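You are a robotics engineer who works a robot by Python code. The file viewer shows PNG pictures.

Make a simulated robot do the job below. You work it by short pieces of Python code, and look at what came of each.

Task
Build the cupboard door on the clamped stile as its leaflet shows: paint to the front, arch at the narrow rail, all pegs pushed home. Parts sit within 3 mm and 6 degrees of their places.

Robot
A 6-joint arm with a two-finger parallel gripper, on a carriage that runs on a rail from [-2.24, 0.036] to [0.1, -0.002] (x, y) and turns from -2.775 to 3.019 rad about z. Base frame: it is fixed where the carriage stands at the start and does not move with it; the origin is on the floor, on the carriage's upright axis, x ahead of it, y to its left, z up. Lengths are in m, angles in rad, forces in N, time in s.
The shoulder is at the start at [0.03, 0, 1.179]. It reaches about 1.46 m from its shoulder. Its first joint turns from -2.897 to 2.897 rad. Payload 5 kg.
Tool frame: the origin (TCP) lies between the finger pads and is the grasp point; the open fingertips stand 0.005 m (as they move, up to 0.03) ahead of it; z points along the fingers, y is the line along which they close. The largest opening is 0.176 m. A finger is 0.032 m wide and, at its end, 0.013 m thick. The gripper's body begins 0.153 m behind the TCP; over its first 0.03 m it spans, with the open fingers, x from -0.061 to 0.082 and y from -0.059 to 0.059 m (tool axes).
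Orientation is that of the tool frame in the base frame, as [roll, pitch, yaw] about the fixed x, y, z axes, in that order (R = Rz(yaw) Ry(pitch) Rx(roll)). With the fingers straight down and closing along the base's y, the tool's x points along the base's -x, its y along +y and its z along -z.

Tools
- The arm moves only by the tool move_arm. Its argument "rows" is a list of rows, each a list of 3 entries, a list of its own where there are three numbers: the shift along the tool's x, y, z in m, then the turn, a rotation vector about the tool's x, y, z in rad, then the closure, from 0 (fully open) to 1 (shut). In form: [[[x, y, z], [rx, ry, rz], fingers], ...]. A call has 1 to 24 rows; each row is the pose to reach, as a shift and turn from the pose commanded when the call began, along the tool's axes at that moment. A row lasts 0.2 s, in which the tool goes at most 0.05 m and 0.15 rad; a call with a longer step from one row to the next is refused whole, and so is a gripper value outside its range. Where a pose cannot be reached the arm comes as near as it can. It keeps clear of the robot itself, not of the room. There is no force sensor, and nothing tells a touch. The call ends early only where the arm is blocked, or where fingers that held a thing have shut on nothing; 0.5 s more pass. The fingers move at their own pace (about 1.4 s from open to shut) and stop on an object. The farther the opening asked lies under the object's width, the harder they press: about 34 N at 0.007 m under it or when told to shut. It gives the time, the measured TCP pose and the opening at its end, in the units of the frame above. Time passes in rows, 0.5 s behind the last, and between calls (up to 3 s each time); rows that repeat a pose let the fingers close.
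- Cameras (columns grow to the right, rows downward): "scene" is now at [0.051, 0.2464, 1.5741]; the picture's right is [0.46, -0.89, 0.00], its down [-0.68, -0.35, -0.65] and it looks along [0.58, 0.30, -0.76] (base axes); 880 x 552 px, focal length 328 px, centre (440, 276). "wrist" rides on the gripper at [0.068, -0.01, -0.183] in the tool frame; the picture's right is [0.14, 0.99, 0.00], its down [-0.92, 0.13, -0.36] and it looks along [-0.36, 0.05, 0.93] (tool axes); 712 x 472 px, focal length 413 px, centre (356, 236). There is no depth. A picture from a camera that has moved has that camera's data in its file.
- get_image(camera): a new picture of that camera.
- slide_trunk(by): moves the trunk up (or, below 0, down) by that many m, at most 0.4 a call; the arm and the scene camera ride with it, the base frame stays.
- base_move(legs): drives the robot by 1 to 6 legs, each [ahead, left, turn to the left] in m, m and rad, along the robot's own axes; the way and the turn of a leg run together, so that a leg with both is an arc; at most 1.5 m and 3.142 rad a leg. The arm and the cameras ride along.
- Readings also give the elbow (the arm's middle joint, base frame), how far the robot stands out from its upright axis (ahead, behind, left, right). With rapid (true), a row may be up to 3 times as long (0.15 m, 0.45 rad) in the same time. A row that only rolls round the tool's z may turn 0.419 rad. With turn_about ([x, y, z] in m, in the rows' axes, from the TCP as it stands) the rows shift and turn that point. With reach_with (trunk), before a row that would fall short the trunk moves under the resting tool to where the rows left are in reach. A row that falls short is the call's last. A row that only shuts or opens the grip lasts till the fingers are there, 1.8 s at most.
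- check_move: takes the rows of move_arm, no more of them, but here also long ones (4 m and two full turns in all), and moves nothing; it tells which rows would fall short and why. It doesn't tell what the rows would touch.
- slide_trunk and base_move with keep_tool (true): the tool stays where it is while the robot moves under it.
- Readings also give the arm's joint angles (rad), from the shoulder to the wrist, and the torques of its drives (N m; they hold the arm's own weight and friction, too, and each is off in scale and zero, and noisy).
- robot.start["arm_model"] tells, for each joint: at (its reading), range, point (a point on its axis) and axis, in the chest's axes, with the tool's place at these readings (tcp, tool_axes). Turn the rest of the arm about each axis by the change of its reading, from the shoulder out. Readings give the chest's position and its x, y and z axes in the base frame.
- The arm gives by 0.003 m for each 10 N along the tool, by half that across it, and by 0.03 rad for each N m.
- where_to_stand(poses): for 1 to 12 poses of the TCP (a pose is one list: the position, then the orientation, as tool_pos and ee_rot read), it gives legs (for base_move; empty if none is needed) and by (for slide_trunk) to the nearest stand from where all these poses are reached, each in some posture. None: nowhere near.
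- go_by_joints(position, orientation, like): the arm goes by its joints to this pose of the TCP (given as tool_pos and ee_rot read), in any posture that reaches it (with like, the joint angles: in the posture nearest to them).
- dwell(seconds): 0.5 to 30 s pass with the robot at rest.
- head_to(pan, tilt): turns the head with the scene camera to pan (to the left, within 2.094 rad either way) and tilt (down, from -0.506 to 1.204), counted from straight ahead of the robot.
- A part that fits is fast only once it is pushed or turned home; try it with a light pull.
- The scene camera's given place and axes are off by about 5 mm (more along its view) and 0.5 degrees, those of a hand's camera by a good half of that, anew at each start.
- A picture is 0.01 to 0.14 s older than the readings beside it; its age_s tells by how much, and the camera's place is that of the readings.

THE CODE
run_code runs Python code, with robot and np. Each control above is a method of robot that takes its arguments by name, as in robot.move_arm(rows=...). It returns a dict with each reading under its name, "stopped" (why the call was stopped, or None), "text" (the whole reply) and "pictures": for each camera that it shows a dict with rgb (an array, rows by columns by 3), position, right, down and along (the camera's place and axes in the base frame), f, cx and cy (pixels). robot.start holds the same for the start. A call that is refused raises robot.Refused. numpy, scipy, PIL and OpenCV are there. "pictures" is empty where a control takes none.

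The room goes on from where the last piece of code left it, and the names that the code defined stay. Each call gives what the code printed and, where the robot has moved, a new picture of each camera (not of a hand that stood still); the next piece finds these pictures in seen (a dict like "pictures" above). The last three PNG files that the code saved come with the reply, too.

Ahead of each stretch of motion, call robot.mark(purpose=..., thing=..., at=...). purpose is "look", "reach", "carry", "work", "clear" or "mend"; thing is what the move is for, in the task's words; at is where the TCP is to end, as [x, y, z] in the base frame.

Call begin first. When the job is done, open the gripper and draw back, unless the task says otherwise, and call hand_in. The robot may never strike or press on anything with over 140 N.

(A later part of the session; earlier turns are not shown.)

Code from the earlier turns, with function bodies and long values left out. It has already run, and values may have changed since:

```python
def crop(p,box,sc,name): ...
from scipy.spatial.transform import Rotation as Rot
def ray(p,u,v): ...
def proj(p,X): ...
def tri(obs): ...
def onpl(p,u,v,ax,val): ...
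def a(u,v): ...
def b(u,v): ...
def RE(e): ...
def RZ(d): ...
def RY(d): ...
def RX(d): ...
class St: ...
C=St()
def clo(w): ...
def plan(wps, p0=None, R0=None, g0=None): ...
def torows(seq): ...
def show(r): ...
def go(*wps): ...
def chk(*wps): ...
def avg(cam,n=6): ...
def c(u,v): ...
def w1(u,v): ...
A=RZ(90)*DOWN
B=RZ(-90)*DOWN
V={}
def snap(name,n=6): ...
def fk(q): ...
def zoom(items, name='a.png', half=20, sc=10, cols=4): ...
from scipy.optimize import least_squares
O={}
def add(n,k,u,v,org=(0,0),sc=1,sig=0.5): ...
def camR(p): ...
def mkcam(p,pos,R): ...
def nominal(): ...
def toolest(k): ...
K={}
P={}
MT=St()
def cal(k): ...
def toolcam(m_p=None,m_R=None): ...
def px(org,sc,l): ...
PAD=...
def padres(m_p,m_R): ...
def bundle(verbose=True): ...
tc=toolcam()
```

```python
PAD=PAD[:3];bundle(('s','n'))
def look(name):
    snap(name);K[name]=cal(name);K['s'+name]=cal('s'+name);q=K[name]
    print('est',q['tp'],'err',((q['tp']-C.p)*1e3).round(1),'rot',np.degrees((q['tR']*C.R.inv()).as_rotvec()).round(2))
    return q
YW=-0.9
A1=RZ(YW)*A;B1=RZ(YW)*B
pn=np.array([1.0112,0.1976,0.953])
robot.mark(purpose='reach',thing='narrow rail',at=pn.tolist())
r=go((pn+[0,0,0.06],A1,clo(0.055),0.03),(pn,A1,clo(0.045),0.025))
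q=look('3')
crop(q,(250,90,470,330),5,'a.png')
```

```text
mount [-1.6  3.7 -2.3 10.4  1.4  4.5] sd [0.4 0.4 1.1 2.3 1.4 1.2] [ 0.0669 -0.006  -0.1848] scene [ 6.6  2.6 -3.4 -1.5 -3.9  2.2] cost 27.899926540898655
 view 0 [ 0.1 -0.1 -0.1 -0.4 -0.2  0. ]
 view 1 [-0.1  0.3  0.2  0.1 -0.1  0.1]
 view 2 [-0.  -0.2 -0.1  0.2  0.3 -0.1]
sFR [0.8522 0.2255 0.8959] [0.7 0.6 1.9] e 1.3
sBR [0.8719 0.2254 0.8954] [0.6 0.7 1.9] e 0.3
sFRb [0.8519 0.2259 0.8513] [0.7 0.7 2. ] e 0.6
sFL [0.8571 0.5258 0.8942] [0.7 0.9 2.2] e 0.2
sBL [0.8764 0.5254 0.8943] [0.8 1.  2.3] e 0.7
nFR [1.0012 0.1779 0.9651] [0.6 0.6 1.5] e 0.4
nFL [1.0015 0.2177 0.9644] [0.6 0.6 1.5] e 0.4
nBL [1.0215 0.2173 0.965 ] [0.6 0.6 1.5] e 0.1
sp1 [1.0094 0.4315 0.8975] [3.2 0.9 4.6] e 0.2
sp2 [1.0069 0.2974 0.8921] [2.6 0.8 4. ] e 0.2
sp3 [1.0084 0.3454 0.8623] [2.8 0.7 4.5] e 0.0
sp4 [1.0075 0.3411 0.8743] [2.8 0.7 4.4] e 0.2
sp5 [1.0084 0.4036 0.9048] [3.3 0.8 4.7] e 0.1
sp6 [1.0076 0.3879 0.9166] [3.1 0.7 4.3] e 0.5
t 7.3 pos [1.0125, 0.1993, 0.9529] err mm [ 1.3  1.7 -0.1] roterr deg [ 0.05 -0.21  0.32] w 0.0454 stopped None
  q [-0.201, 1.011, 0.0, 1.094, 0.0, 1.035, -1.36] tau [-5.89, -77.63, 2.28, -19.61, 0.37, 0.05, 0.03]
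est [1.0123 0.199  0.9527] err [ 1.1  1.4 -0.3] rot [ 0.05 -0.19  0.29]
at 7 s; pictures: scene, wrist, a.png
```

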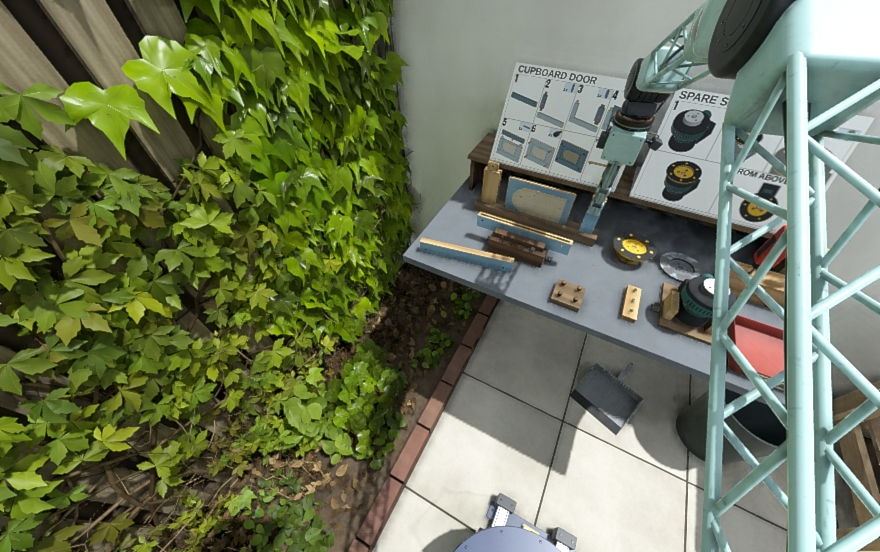

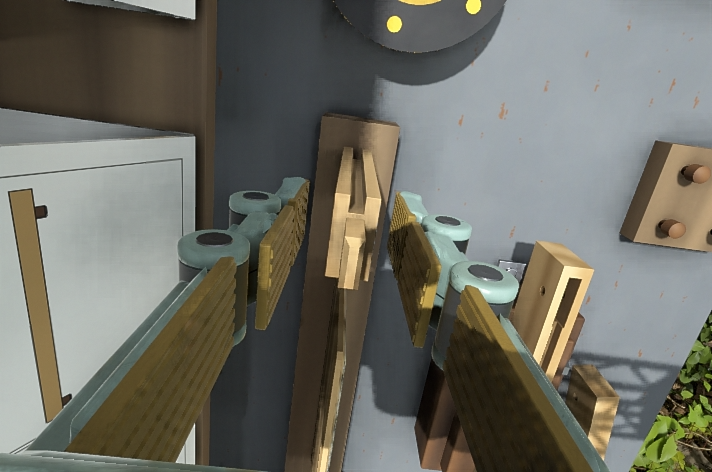

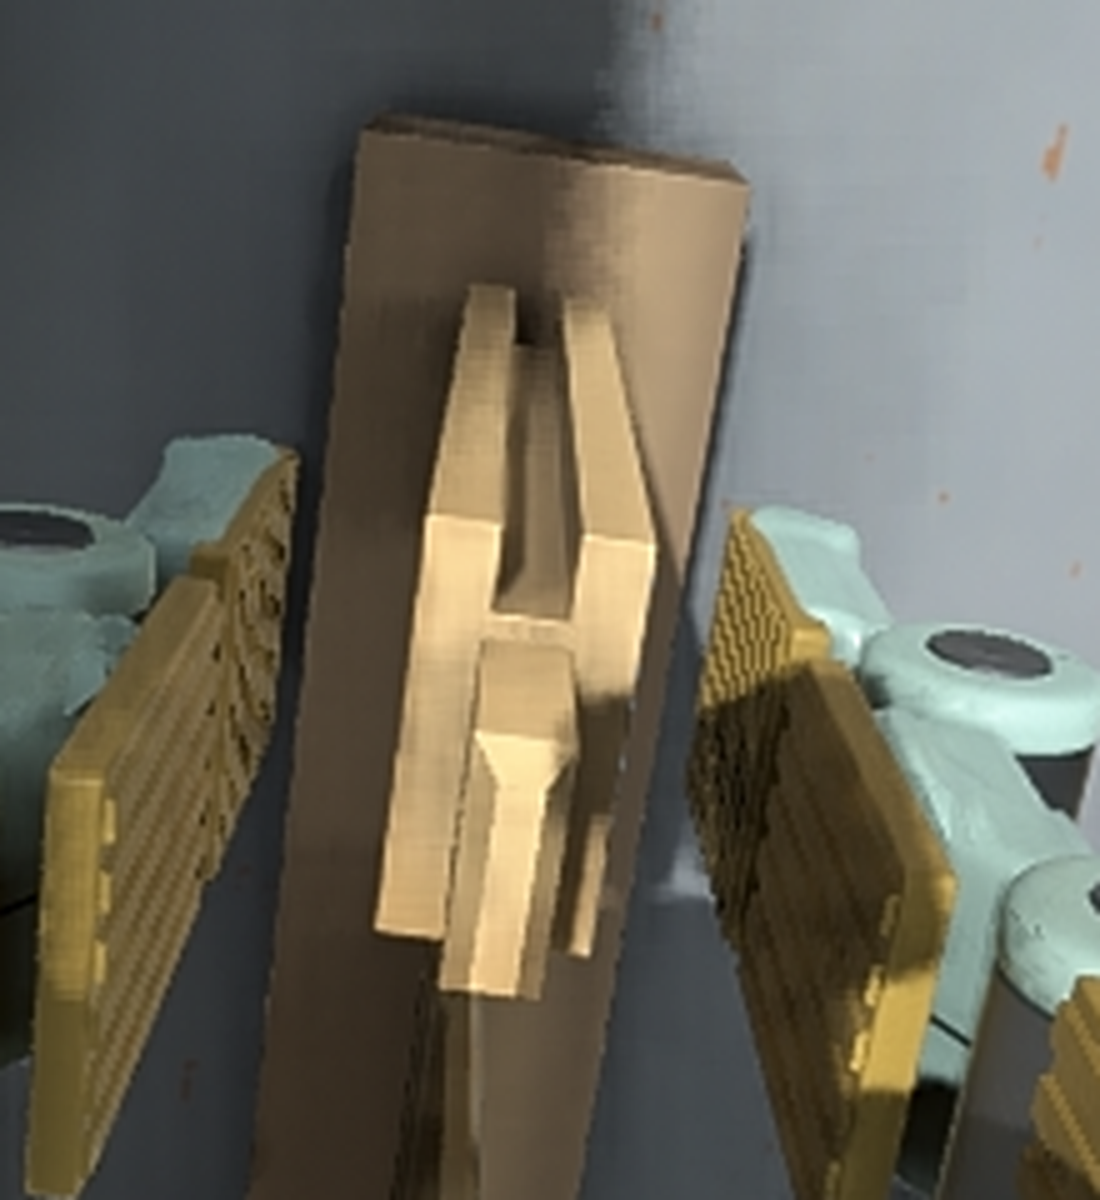

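```python
for n,uv in dict(nBR=(425,514),nFR=(656,542),nFL=(588,956),nBL=(376,930),nFRb=(608,302),nBRb=(471,284)).items():
    add(n,'3',*uv,(250,90),5)
    print(n,onpl(K['3'],*O[n]['3'][:2],2,0.835 if n[-1]=='b' else 0.965))
add('nFRb','2',432,356,(320,100),9);add('nBRb','2',252,331,(320,100),9)
# tenon from view 1
for n,uv in dict(hole=(1711,168),tl=(1652,214),tr=(1752,216),ctl=(1668,139),ctr=(1770,141),ttl=(1676,120),ttr=(1762,122)).items():print(n,onpl(K['1'],590-uv[0]/4,130-uv[1]/4,0,1.0075+(0.002 if n[:2]=='tt' else 0)))
crop(K['3'],(480,130,712,440),4,'a.png')
r=go((None,None,1.0))
q=look('4')
crop(q,(250,90,470,330),5,'b.png')
```

```text
nBR [1.0206 0.1779 0.965 ]
nFR [1.0005 0.1779 0.965 ]
nFL [1.001  0.2181 0.965 ]
nBL [1.0209 0.2179 0.965 ]
nFRb [1.0003 0.1778 0.835 ]
nBRb [1.0203 0.1778 0.835 ]
hole [1.0075 0.1988 0.9806]
tl [1.0075 0.209  0.9657]
tr [1.0075 0.186  0.9656]
ctl [1.0075 0.2103 0.9894]
ctr [1.0075 0.1876 0.9893]
ttl [1.0095 0.2086 0.9932]
ttr [1.0095 0.1894 0.993 ]
t 8.2 pos [1.0123, 0.1994, 0.9525] err mm [ 1.1  1.8 -0.5] roterr deg [ 0.05 -0.32  0.32] w 0.0201 stopped None
  q [-0.201, 1.009, 0.0, 1.096, 0.0, 1.031, -1.36] tau [-5.62, -77.63, 2.88, -20.14, 0.66, 0.04, -0.09]
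est [1.0122 0.1991 0.9523] err [ 1.   1.5 -0.7] rot [ 0.06 -0.28  0.3 ]
at 8 s; pictures: scene, wrist, a.png, b.png
```

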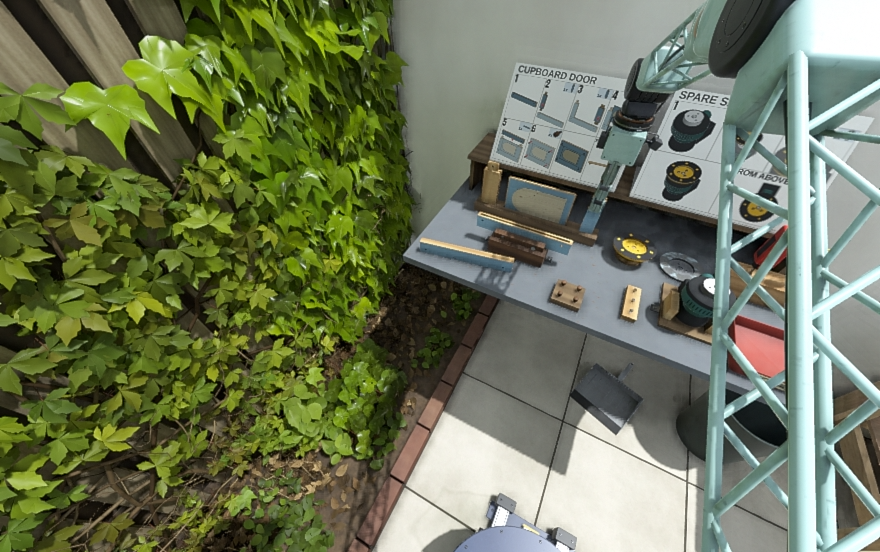

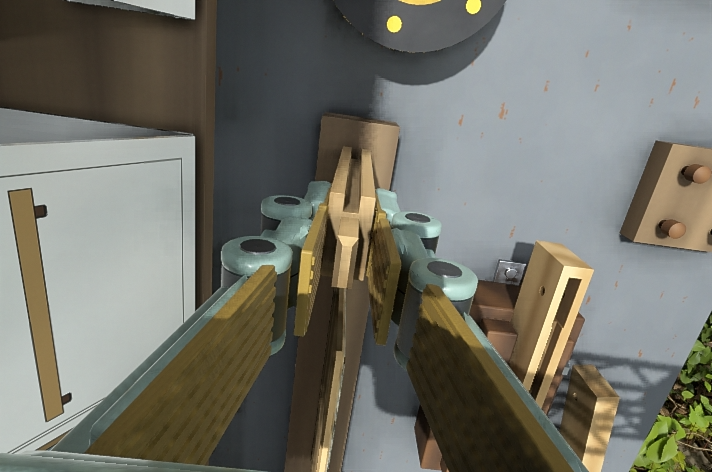

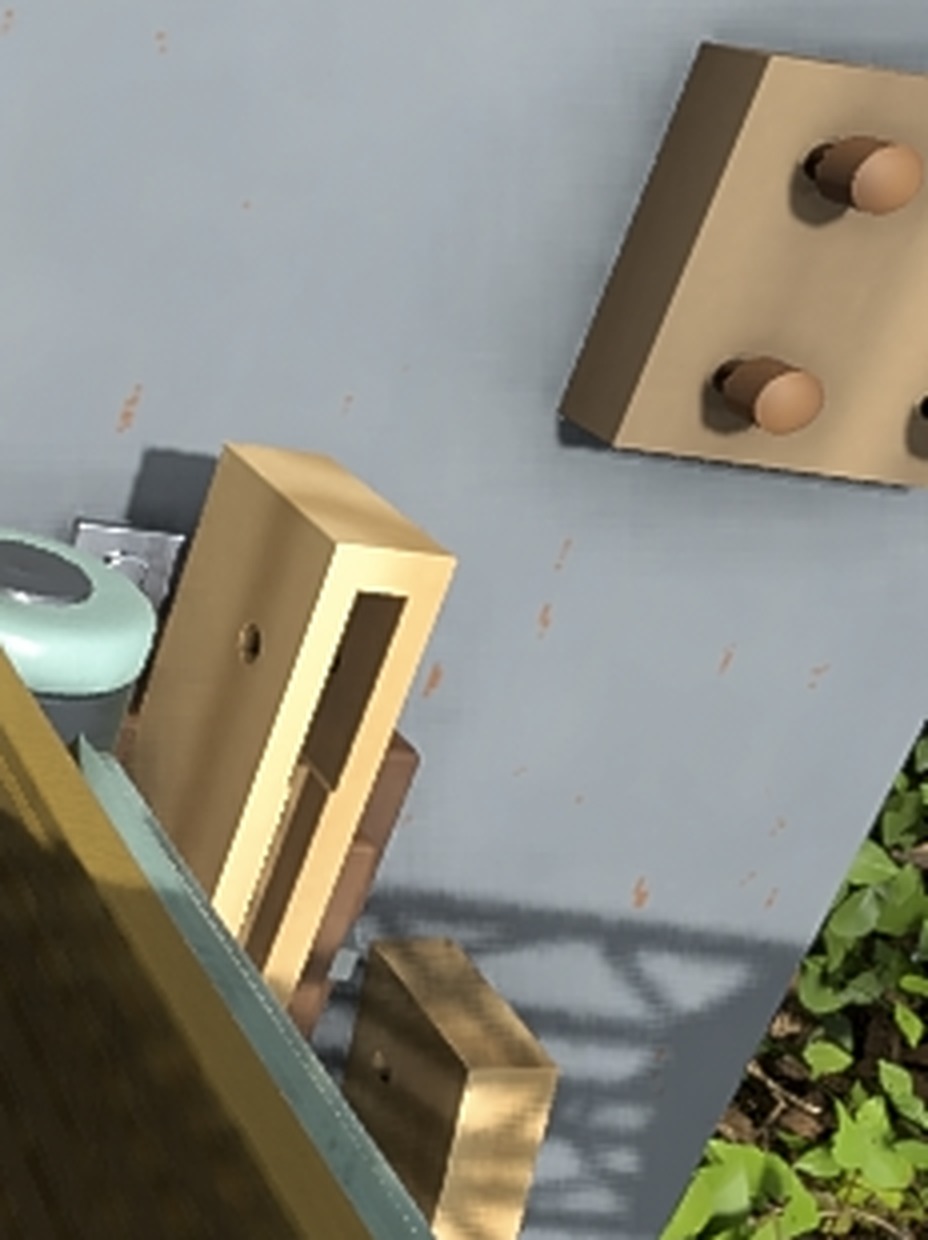

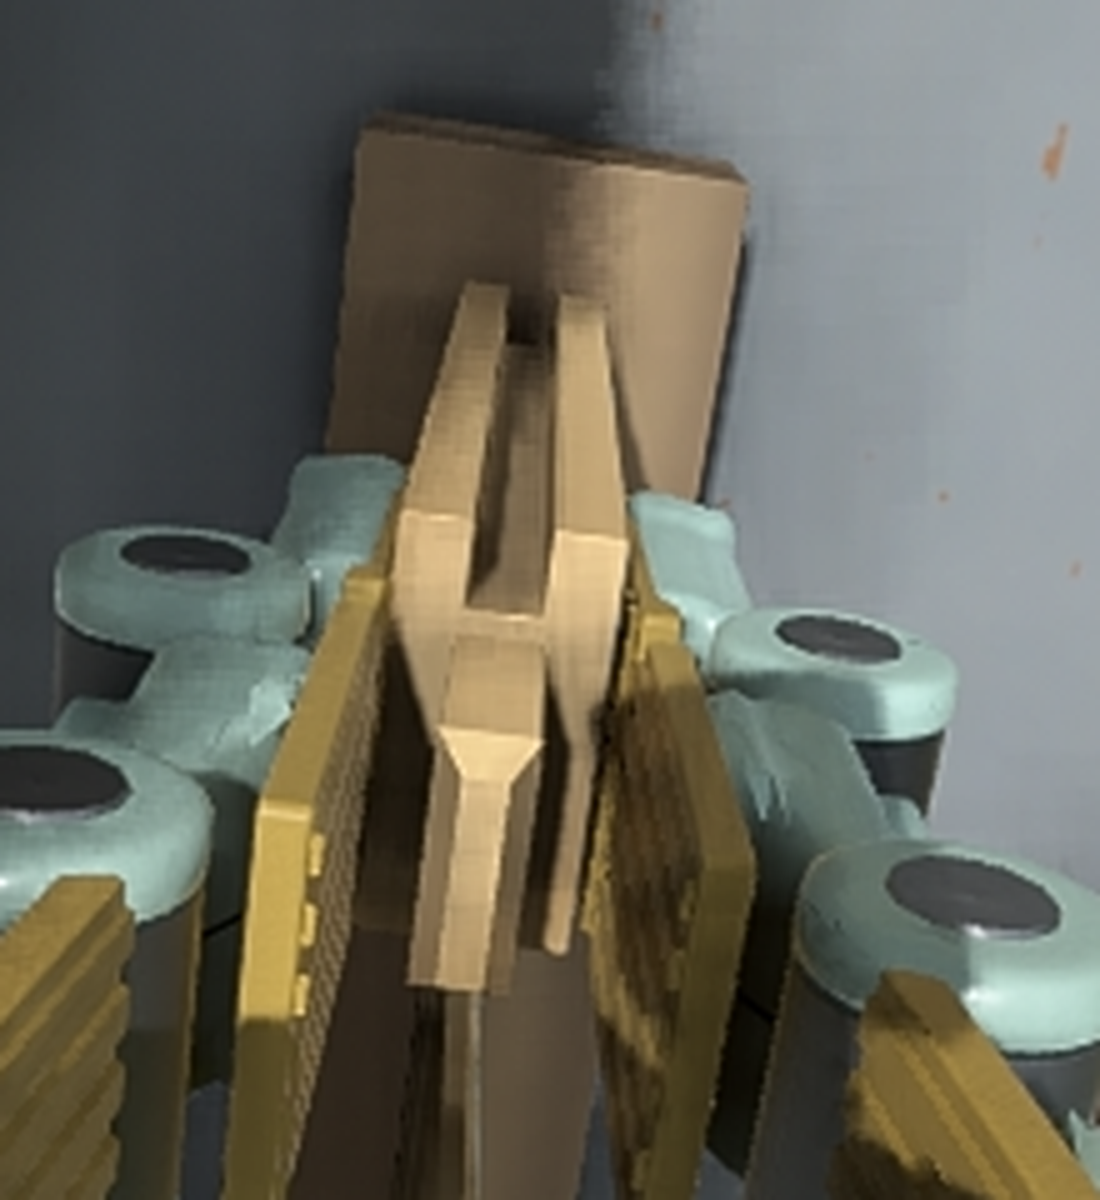

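```python
def flow(pts,Rend=None,g=None,rad=0.04,rspan=(0,1),gspan=(0,1),vmax=0.045,rotvec=None,vend=0.015):
    # rounded polyline from the commanded pose; turn and fingers change on the way
    pts=[C.p]+[np.array(p,float) for p in pts];poly=[pts[0]]
    for i in range(1,len(pts)-1):
        a_,b_,c_=pts[i-1:i+2];l1=np.linalg.norm(b_-a_);l2=np.linalg.norm(c_-b_)
        p1=b_+(a_-b_)/l1*min(rad,l1*.5);p2=b_+(c_-b_)/l2*min(rad,l2*.5)
        poly+=[(1-t)**2*p1+2*t*(1-t)*b_+t*t*p2 for t in np.linspace(0,1,15)]
    poly=np.array(poly+[pts[-1]]);sl=np.r_[0,np.cumsum(np.linalg.norm(np.diff(poly,axis=0),axis=1))];L=sl[-1]
    u=np.linspace(0,1,2001);pos=np.stack([np.interp(u*L,sl,poly[:,j]) for j in range(3)],1)
    rv=rotvec if rotvec is not None else (np.zeros(3) if Rend is None else (Rend*C.R.inv()).as_rotvec())
    rv=np.array(rv,float)
    fr=np.clip((u-rspan[0])/(rspan[1]-rspan[0]),0,1);fg=np.clip((u-gspan[0])/(gspan[1]-gspan[0]),0,1)
    v=np.minimum(vmax,np.minimum(0.018+0.5*u*L,vend+0.5*(1-u)*L))
    dt=np.maximum(L/2000/v[1:],np.diff(fr)*np.linalg.norm(rv)/0.14);T=np.r_[0,np.cumsum(dt)];n=int(np.ceil(T[-1]))
    g1=C.g if g is None else g;out=[]
    for i in range(1,n+1):
        j=min(2000,int(np.searchsorted(T,T[-1]*i/n-1e-9)))
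        out.append((pos[j],Rot.from_rotvec(rv*fr[j])*C.R,C.g+(g1-C.g)*fg[j],0.0499))
    return out
def plan(wps,p0=None,R0=None,g0=None):
    p,R,g=(C.p,C.R,C.g)
    out=[]
    for w in wps:
        p1=p if w[0] is None else np.array(w[0],float);R1=R if w[1] is None else w[1];g1=g if w[2] is None else w[2]
        st=w[3] if len(w)>3 else 0.045
        n=max(1,int(np.ceil(max(np.linalg.norm(p1-p)/st,(R.inv()*R1).magnitude()/0.149)-1e-9)))
        rv=(R.inv()*R1).as_rotvec()
        for i in range(1,n+1):
            t=i/n;out.append((p+(p1-p)*t,R*Rot.from_rotvec(rv*t),g+(g1-g)*t))
        p,R,g=p1,R1,g1
    return out
robot.mark(purpose='carry',thing='narrow rail',at=[0.8665,0.5065,1.012])
r=go(*flow([pn+[0,0,0.125],[0.8660,0.5060,1.078],[0.8660,0.5060,1.052]]))
q=look('5')
crop(q,(270,90,430,310),6,'a.png')
crop(K['s5'],(440,140,560,260),8,'b.png')
```

```text
t 11.2 pos [0.8657, 0.5066, 1.052] err mm [-0.3  0.6  0. ] roterr deg [-0.06  0.02  0.2 ] w 0.0201 stopped None
  q [-0.545, 0.894, 0.0, 1.131, 0.0, 1.115, -1.014] tau [-5.61, -75.04, 2.86, -22.13, 0.5, -0.01, -0.04]
est [0.8652 0.5069 1.0523] err [-0.8  0.9  0.3] rot [-0.   -0.02  0.2 ]
at 11 s; pictures: scene, wrist, a.png, b.png
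```

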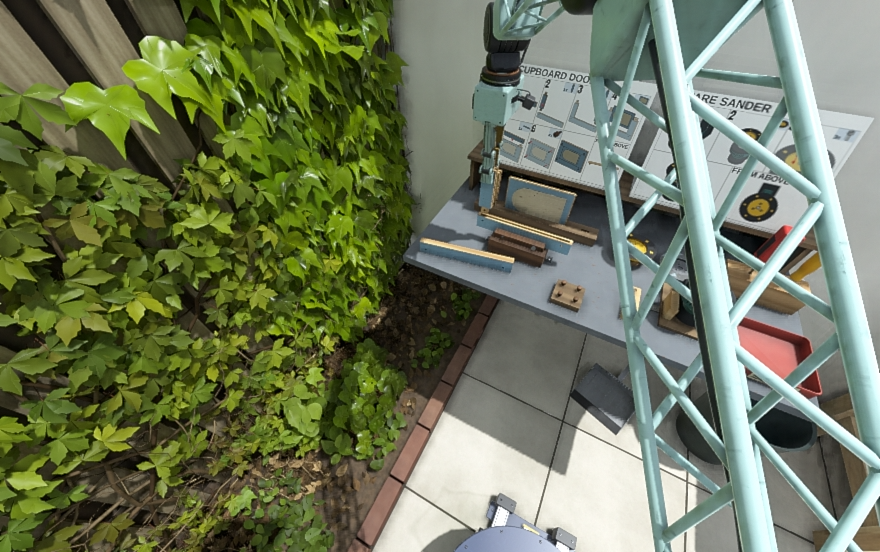

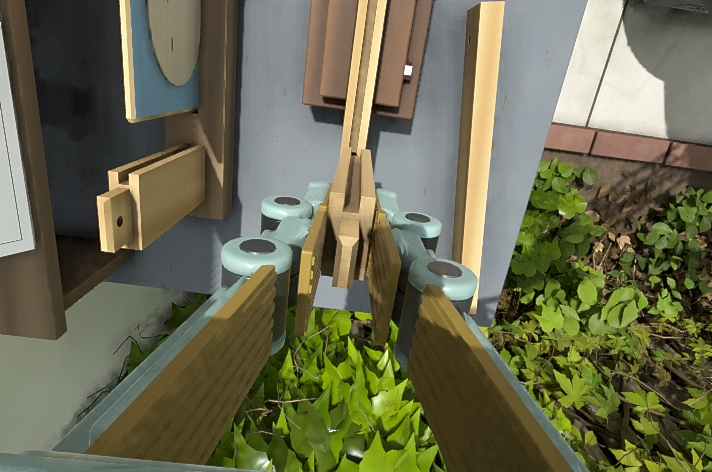

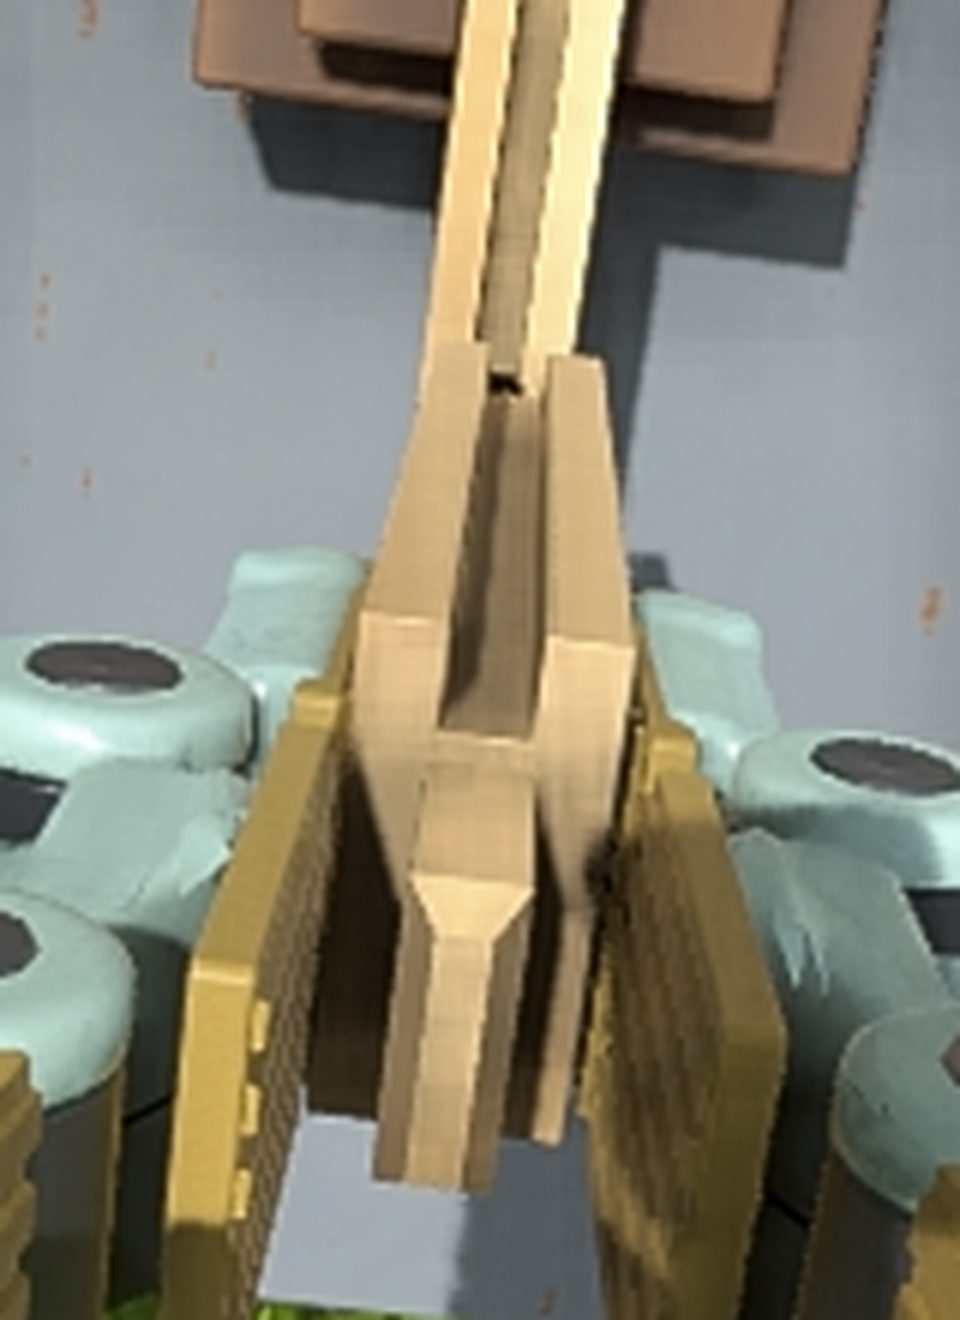

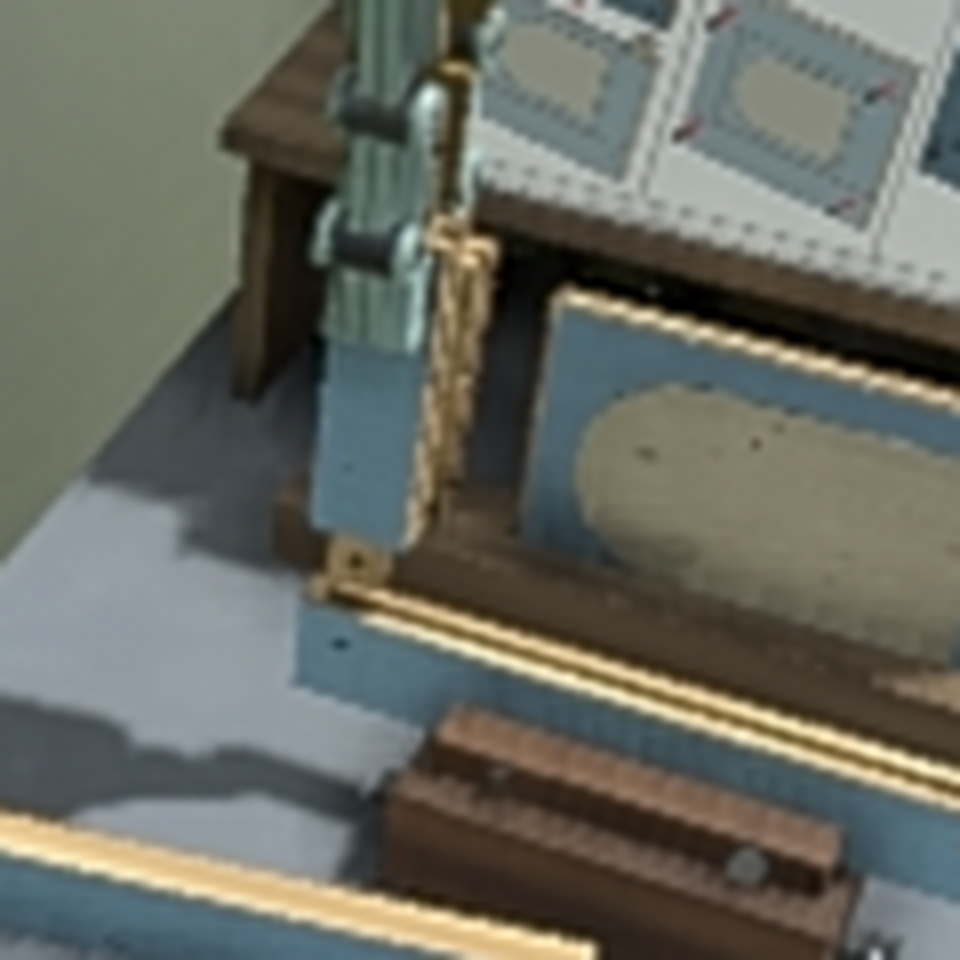

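```python
q=K['5']
def op(k,org,sc,uv,ax,val):return onpl(K[k],org[0]+uv[0]/sc,org[1]+uv[1]/sc,ax,val)
for uv in [(468,0),(625,0),(424,335),(577,345),(517,0),(567,0),(476,335),(526,345)]:print('stile',op('5',(270,90),6,uv,2,0.895))
for uv in [(435,340),(602,360),(486,344),(550,356)]:print('rail bot',op('5',(270,90),6,uv,2,0.935))
for uv in [(361,613),(634,646),(558,1144)]:print('rail top',op('5',(270,90),6,uv,2,1.065))
print('groove end',op('5',(270,90),6,(503,372),2,0.887))
print('scene: tenon hole',op('s5',(440,140),8,(357,561),0,0.8625),'stile hole',op('s5',(440,140),8,(340,644),0,0.8565))
for uv in [(312,527),(402,552),(300,594),(295,682)]:print(op('s5',(440,140),8,uv,0,0.8565))
crop(q,(80,0,260,270),5,'a.png')
crop(q,(280,0,560,330),4,'b.png')
crop(K['0'],(290,240,560,472),5,'c.png')
```

```text
stile [0.8751 0.4475 0.895 ]
stile [0.8548 0.445  0.895 ]
stile [0.876 0.491 0.895]
stile [0.8552 0.4898 0.895 ]
stile [0.8687 0.4467 0.895 ]
stile [0.8623 0.4459 0.895 ]
stile [0.869  0.4902 0.895 ]
stile [0.8621 0.4907 0.895 ]
rail bot [0.874  0.4855 0.935 ]
rail bot [0.8537 0.4854 0.935 ]
rail bot [0.8678 0.4852 0.935 ]
rail bot [0.86   0.4857 0.935 ]
rail top [0.8755 0.4857 1.065 ]
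rail top [0.8558 0.4857 1.065 ]
rail top [0.8561 0.5258 1.065 ]
groove end [0.8646 0.496  0.887 ]
scene: tenon hole [0.8625 0.5072 0.9162] stile hole [0.8565 0.5081 0.878 ]
[0.8565 0.5253 0.9306]
[0.8565 0.4876 0.9317]
[0.8565 0.5274 0.8966]
[0.8565 0.5255 0.8512]
at 11 s; pictures: a.png, b.png, c.png
```

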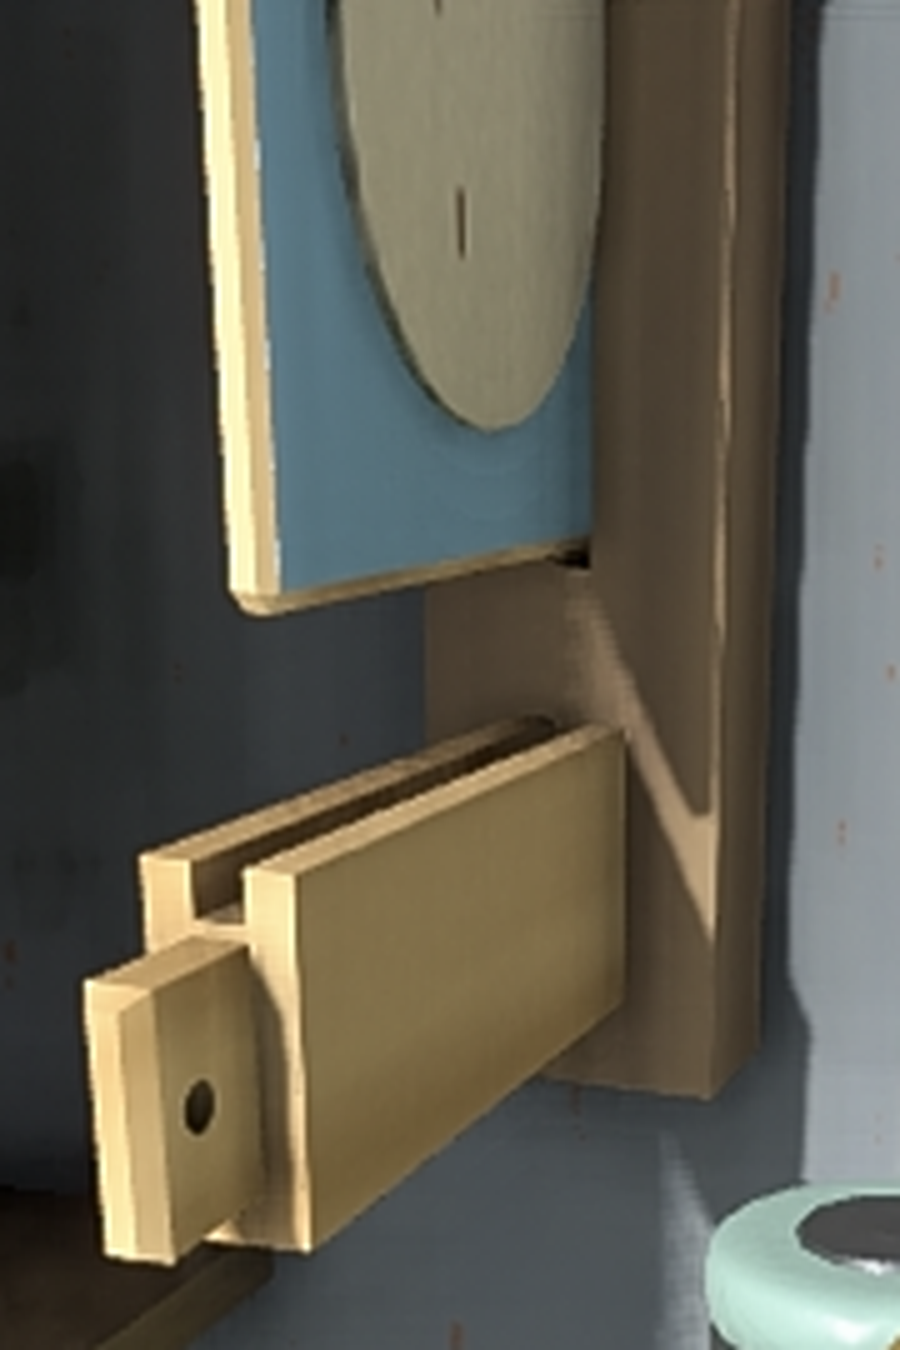

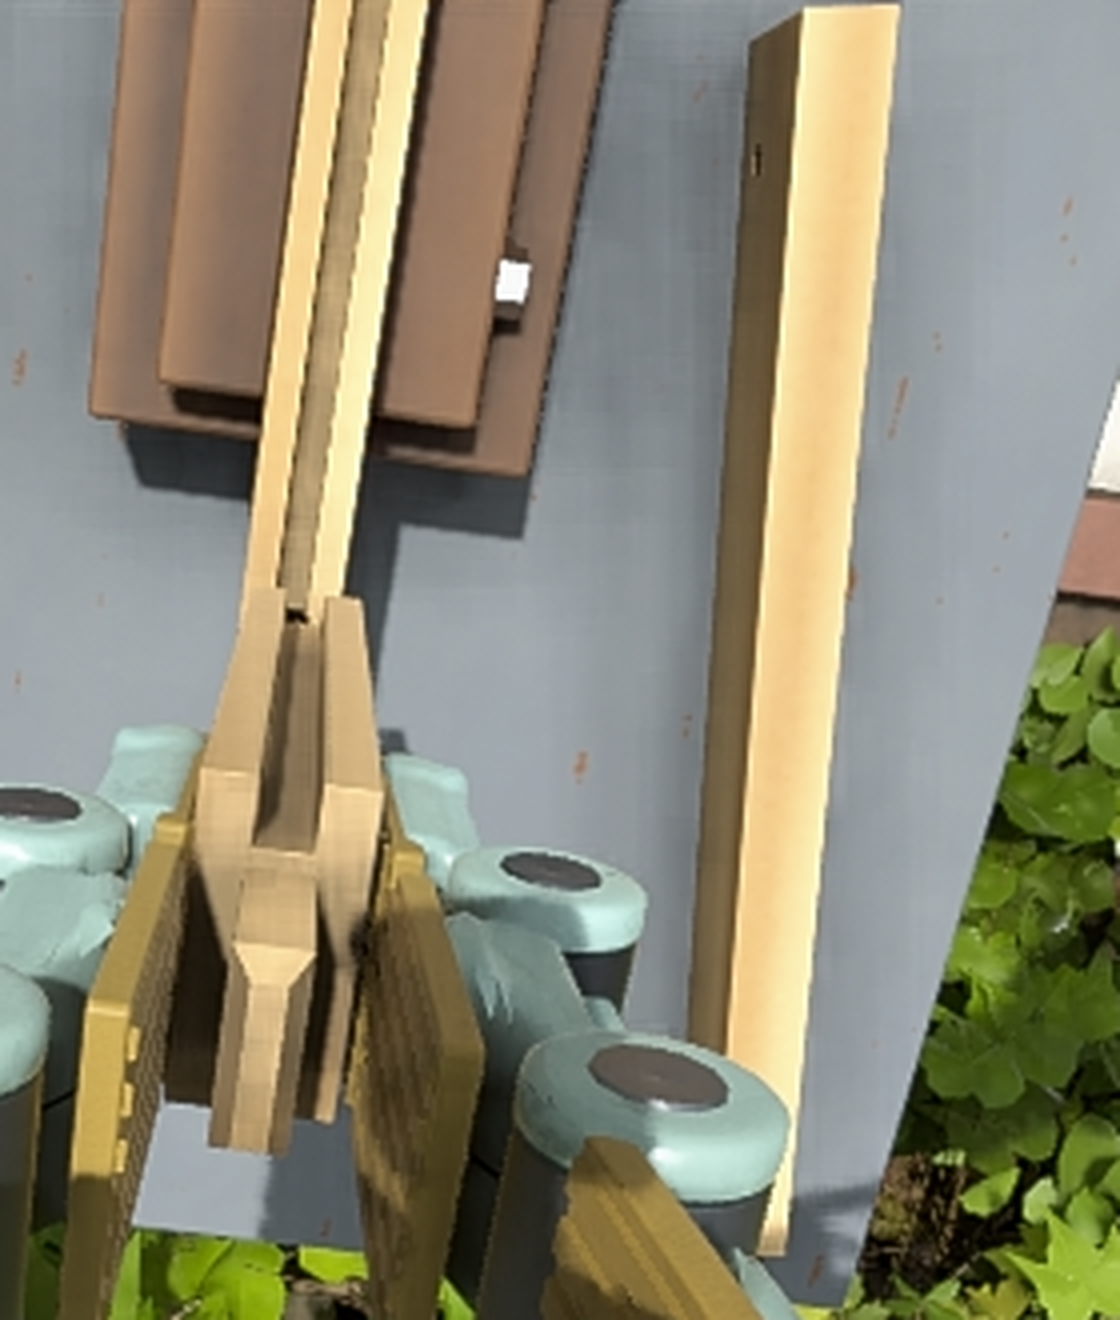

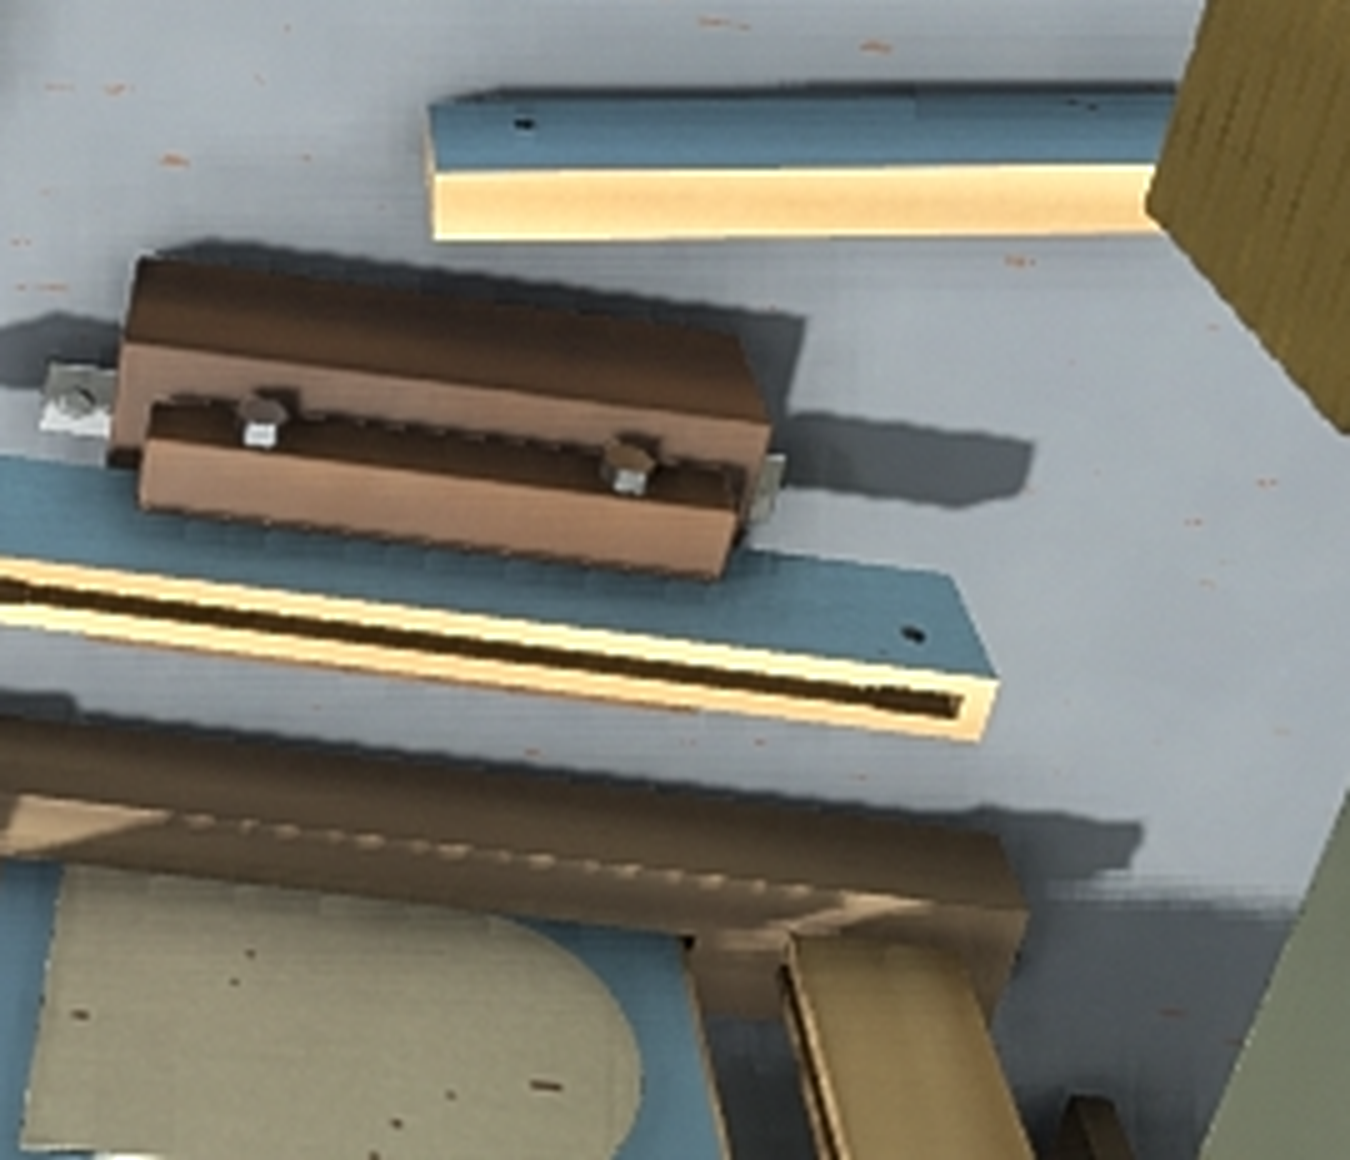

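```python
for uv in [(482,641),(572,648),(492,613)]:print('tenon base/groove',op('3',(250,90),5,uv,2,0.965))
for uv in [(476,735),(574,744),(440,989),(540,999)]:print('tenon cham',op('3',(250,90),5,uv,2,0.989))
for uv in [(962,697),(957,717),(872,686),(999,679),(980,742)]:print('mortise',op('0',(290,240),5,uv,2,0.895))
print('hole',op('0',(290,240),5,(913,633),0,0.8565),op('0',(90,170),5,(966,867),0,0.8526),op('3',(480,130),4,(250,642),0,0.8724))
for uv in [(357,592),(406,597),(333,793),(335,543),(456,558)]:print('mortiseR',op('3',(480,130),4,uv,2,0.895))
for n,uv in dict(mBR=(357,592),mFR=(406,597),sBR=(335,543),sFR=(456,558),sFRb=(328,456),bk10=(771,56),bk11=(614,445),pg10=(886,179),pg11=(787,401),uFR=(557,1070),uBR=(468,1070)).items():add(n,'3',*uv,(480,130),4)
add('rkFR','3',751,183,(250,90),5);add('yd2','3',394.3,24.3);add('yd1','3',473.7,6);add('t1','3',502.5,111,sig=1);add('t2','3',1053,158,(250,90),5,sig=1)
for n,uv in dict(uFR=(900,6),uBR=(805,9),t11=(580,765),t12=(686,727),jw=(476,427),cl=(530,475)).items():add(n,'5',*uv,(280,0),4)
for n,uv in dict(uFR=(435,172),uBR=(434,239),t11=(1267,483),jw=(734,510),cl=(772,426),rkFL=(1030,914),wFRb=(794,935),sp1=(546,1085)).items():add(n,'0',*uv,(290,240),5)
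for n,uv in dict(sp1=(461,224),rkFL=(711,1098),wFRb=(625,730),wFR=(297,876),wFL=(312,1251),wBR=(140,857),wh=(200,1107),pFL=(281,588),wFLb=(624,1002)).items():add(n,'5',*uv,(80,0),5)
for n,uv in dict(wFL=(100,196),wFR=(331,201),wBR=(358,136),wh=(206,128),pFL=(492,216)).items():add(n,'1',*uv,(590,130),-4)
bundle(('s','m','n','w','u','pF','t1','rk'))
q=K['5']
for uv in [(424,335),(577,345)]:print('stile',op('5',(270,90),6,uv,2,0.895))
for uv in [(435,340),(602,360)]:print('rail bot',op('5',(270,90),6,uv,2,0.935))
for uv in [(361,613),(634,646),(558,1144)]:print('rail top',op('5',(270,90),6,uv,2,1.065))
```

```text
tenon base/groove [1.0144 0.1887 0.965 ]
tenon base/groove [1.0065 0.1884 0.965 ]
tenon base/groove [1.0138 0.1861 0.965 ]
tenon cham [1.0143 0.1884 0.989 ]
tenon cham [1.0067 0.1882 0.989 ]
tenon cham [1.0147 0.2106 0.989 ]
tenon cham [1.0066 0.2105 0.989 ]
mortise [0.863  0.5176 0.895 ]
mortise [0.8695 0.5179 0.895 ]
mortise [0.8626 0.4934 0.895 ]
mortise [0.856  0.5259 0.895 ]
mortise [0.8767 0.5259 0.895 ]
hole [0.8565 0.5073 0.8789] [0.8526 0.2523 0.88  ] [0.8724 0.251  0.8833]
mortiseR [0.8643 0.2344 0.895 ]
mortiseR [0.8561 0.2343 0.895 ]
mortiseR [0.8567 0.272  0.895 ]
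mortiseR [0.8705 0.2263 0.895 ]
mortiseR [0.8503 0.2265 0.895 ]
mount [-1.8  3.2 -2.8 10.7  1.8  4.1] sd [0.3 0.3 1.  1.6 1.3 1.1] [ 0.0669 -0.006  -0.1852] scene [ 7.3  2.4 -3.1 -1.7 -4.1  1.8] cost 220.72732306148387
 view 0 [ 0.2 -0.1 -0.1 -0.7 -0.1  0.2]
 view 1 [-0.3  0.6  0.6  0.3 -0.1  0.2]
 view 2 [-0.4 -0.2  0.1  0.3  0.9 -0. ]
 view 3 [ 0.2 -0.  -0.5 -0.1 -0.5  0.2]
 view 5 [ 0.3 -0.2 -0.1  0.1  0.  -0.4]
t1 [0.9012 0.1405 0.8009] [0.6 0.6 1.7] e 0.8
t10 [0.8345 0.1144 0.8012] [0.7 0.7 1.7] e 0.1
sFR [0.852  0.2256 0.8969] [0.5 0.5 1.4] e 1.3
sBR [0.8717 0.2256 0.8964] [0.5 0.5 1.4] e 0.5
sFRb [0.8516 0.2258 0.8522] [0.5 0.5 1.5] e 0.6
mFR [0.8574 0.2336 0.8962] [0.5 0.5 1.4] e 0.3
mBR [0.8657 0.2336 0.8963] [0.5 0.5 1.4] e 0.3
sFL [0.8567 0.5255 0.8952] [0.7 0.8 1.7] e 0.2
sBL [0.876  0.5251 0.8953] [0.7 0.9 1.7] e 0.6
rkFR [0.9826 0.1587 0.8341] [0.5 0.5 1.7] e 0.1
nFR [1.0009 0.1778 0.9657] [0.4 0.4 1.2] e 0.4
nFL [1.0013 0.2179 0.9652] [0.4 0.4 1.2] e 0.4
nBL [1.0212 0.2175 0.9658] [0.4 0.4 1.2] e 0.1
nBR [1.0209 0.1785 0.9629] [0.4 1.4 5.6] e 0.1
sp1 [1.0095 0.4317 0.8976] [1.2 0.5 2.3] e 0.1
sp2 [1.0067 0.2975 0.8927] [2.3 0.7 3.3] e 0.2
sp3 [1.0082 0.3455 0.8629] [2.5 0.6 3.6] e 0.1
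sp4 [1.0073 0.3412 0.8748] [2.4 0.6 3.6] e 0.0
sp5 [1.0083 0.4037 0.9053] [2.8 0.7 3.7] e 0.2
sp6 [1.0075 0.388  0.9171] [2.6 0.6 3.4] e 0.5
nFRb [1.0015 0.1757 0.8485] [ 1.6  3.9 27. ] e 0.2
nBRb [1.0206 0.1764 0.8435] [ 0.5  3.1 21.2] e 0.0
uFR [0.754  0.3631 0.8459] [0.5 0.5 1.5] e 0.3
uBR [0.7734 0.366  0.8457] [0.5 0.5 1.5] e 0.2
t11 [0.7995 0.5222 0.8898] [0.6 0.9 1.8] e 46.7
rkFL [0.9903 0.5896 0.8331] [1.3 1.2 3. ] e 0.2
wFRb [1.0067 0.5161 0.8353] [1.3 0.8 2.9] e 0.3
wFR [1.0077 0.5166 0.9625] [1.6 1.  2.6] e 0.4
wFL [1.01   0.5728 0.9603] [1.7 1.5 2.7] e 0.5
wBR [1.0294 0.5172 0.9607] [1.9 1.1 2.8] e 0.1
wh [1.0143 0.5453 0.9784] [1.7 1.3 2.6] e 0.0
pFL [1.0115 0.4803 0.9542] [1.5 0.7 2.6] e 0.1
stile [0.8763 0.4909 0.895 ]
stile [0.8554 0.4897 0.895 ]
rail bot [0.8742 0.4853 0.935 ]
rail bot [0.8539 0.4852 0.935 ]
rail top [0.8758 0.4855 1.065 ]
rail top [0.8561 0.4856 1.065 ]
rail top [0.8564 0.5258 1.065 ]
at 11 s; pictures: none, as the robot has not moved
```

```python
del O['t11']
An=RY(-0.75)*A1
r=go(([0.8660,0.5060,1.046],An,None,0.006),([0.8660,0.5060,1.030],An,None,0.005))
q=look('6')
crop(q,(270,90,430,310),6,'a.png')
crop(K['s6'],(440,140,560,260),8,'b.png')
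```

```text
t 12.4 pos [0.8665, 0.5087, 1.0396] err mm [0.5 2.7 9.6] roterr deg [-0.58  0.04  0.03] w 0.0201 stopped None
  q [-0.55, 0.904, 0.0, 1.14, -0.014, 1.093, -1.002] tau [-6.0, -58.86, 1.75, -14.38, 0.36, -0.34, 0.07]
est [0.8664 0.5076 1.0391] err [0.4 1.6 9.1] rot [-0.56  0.08  0.11]
at 12 s; pictures: scene, wrist, a.png, b.png
```

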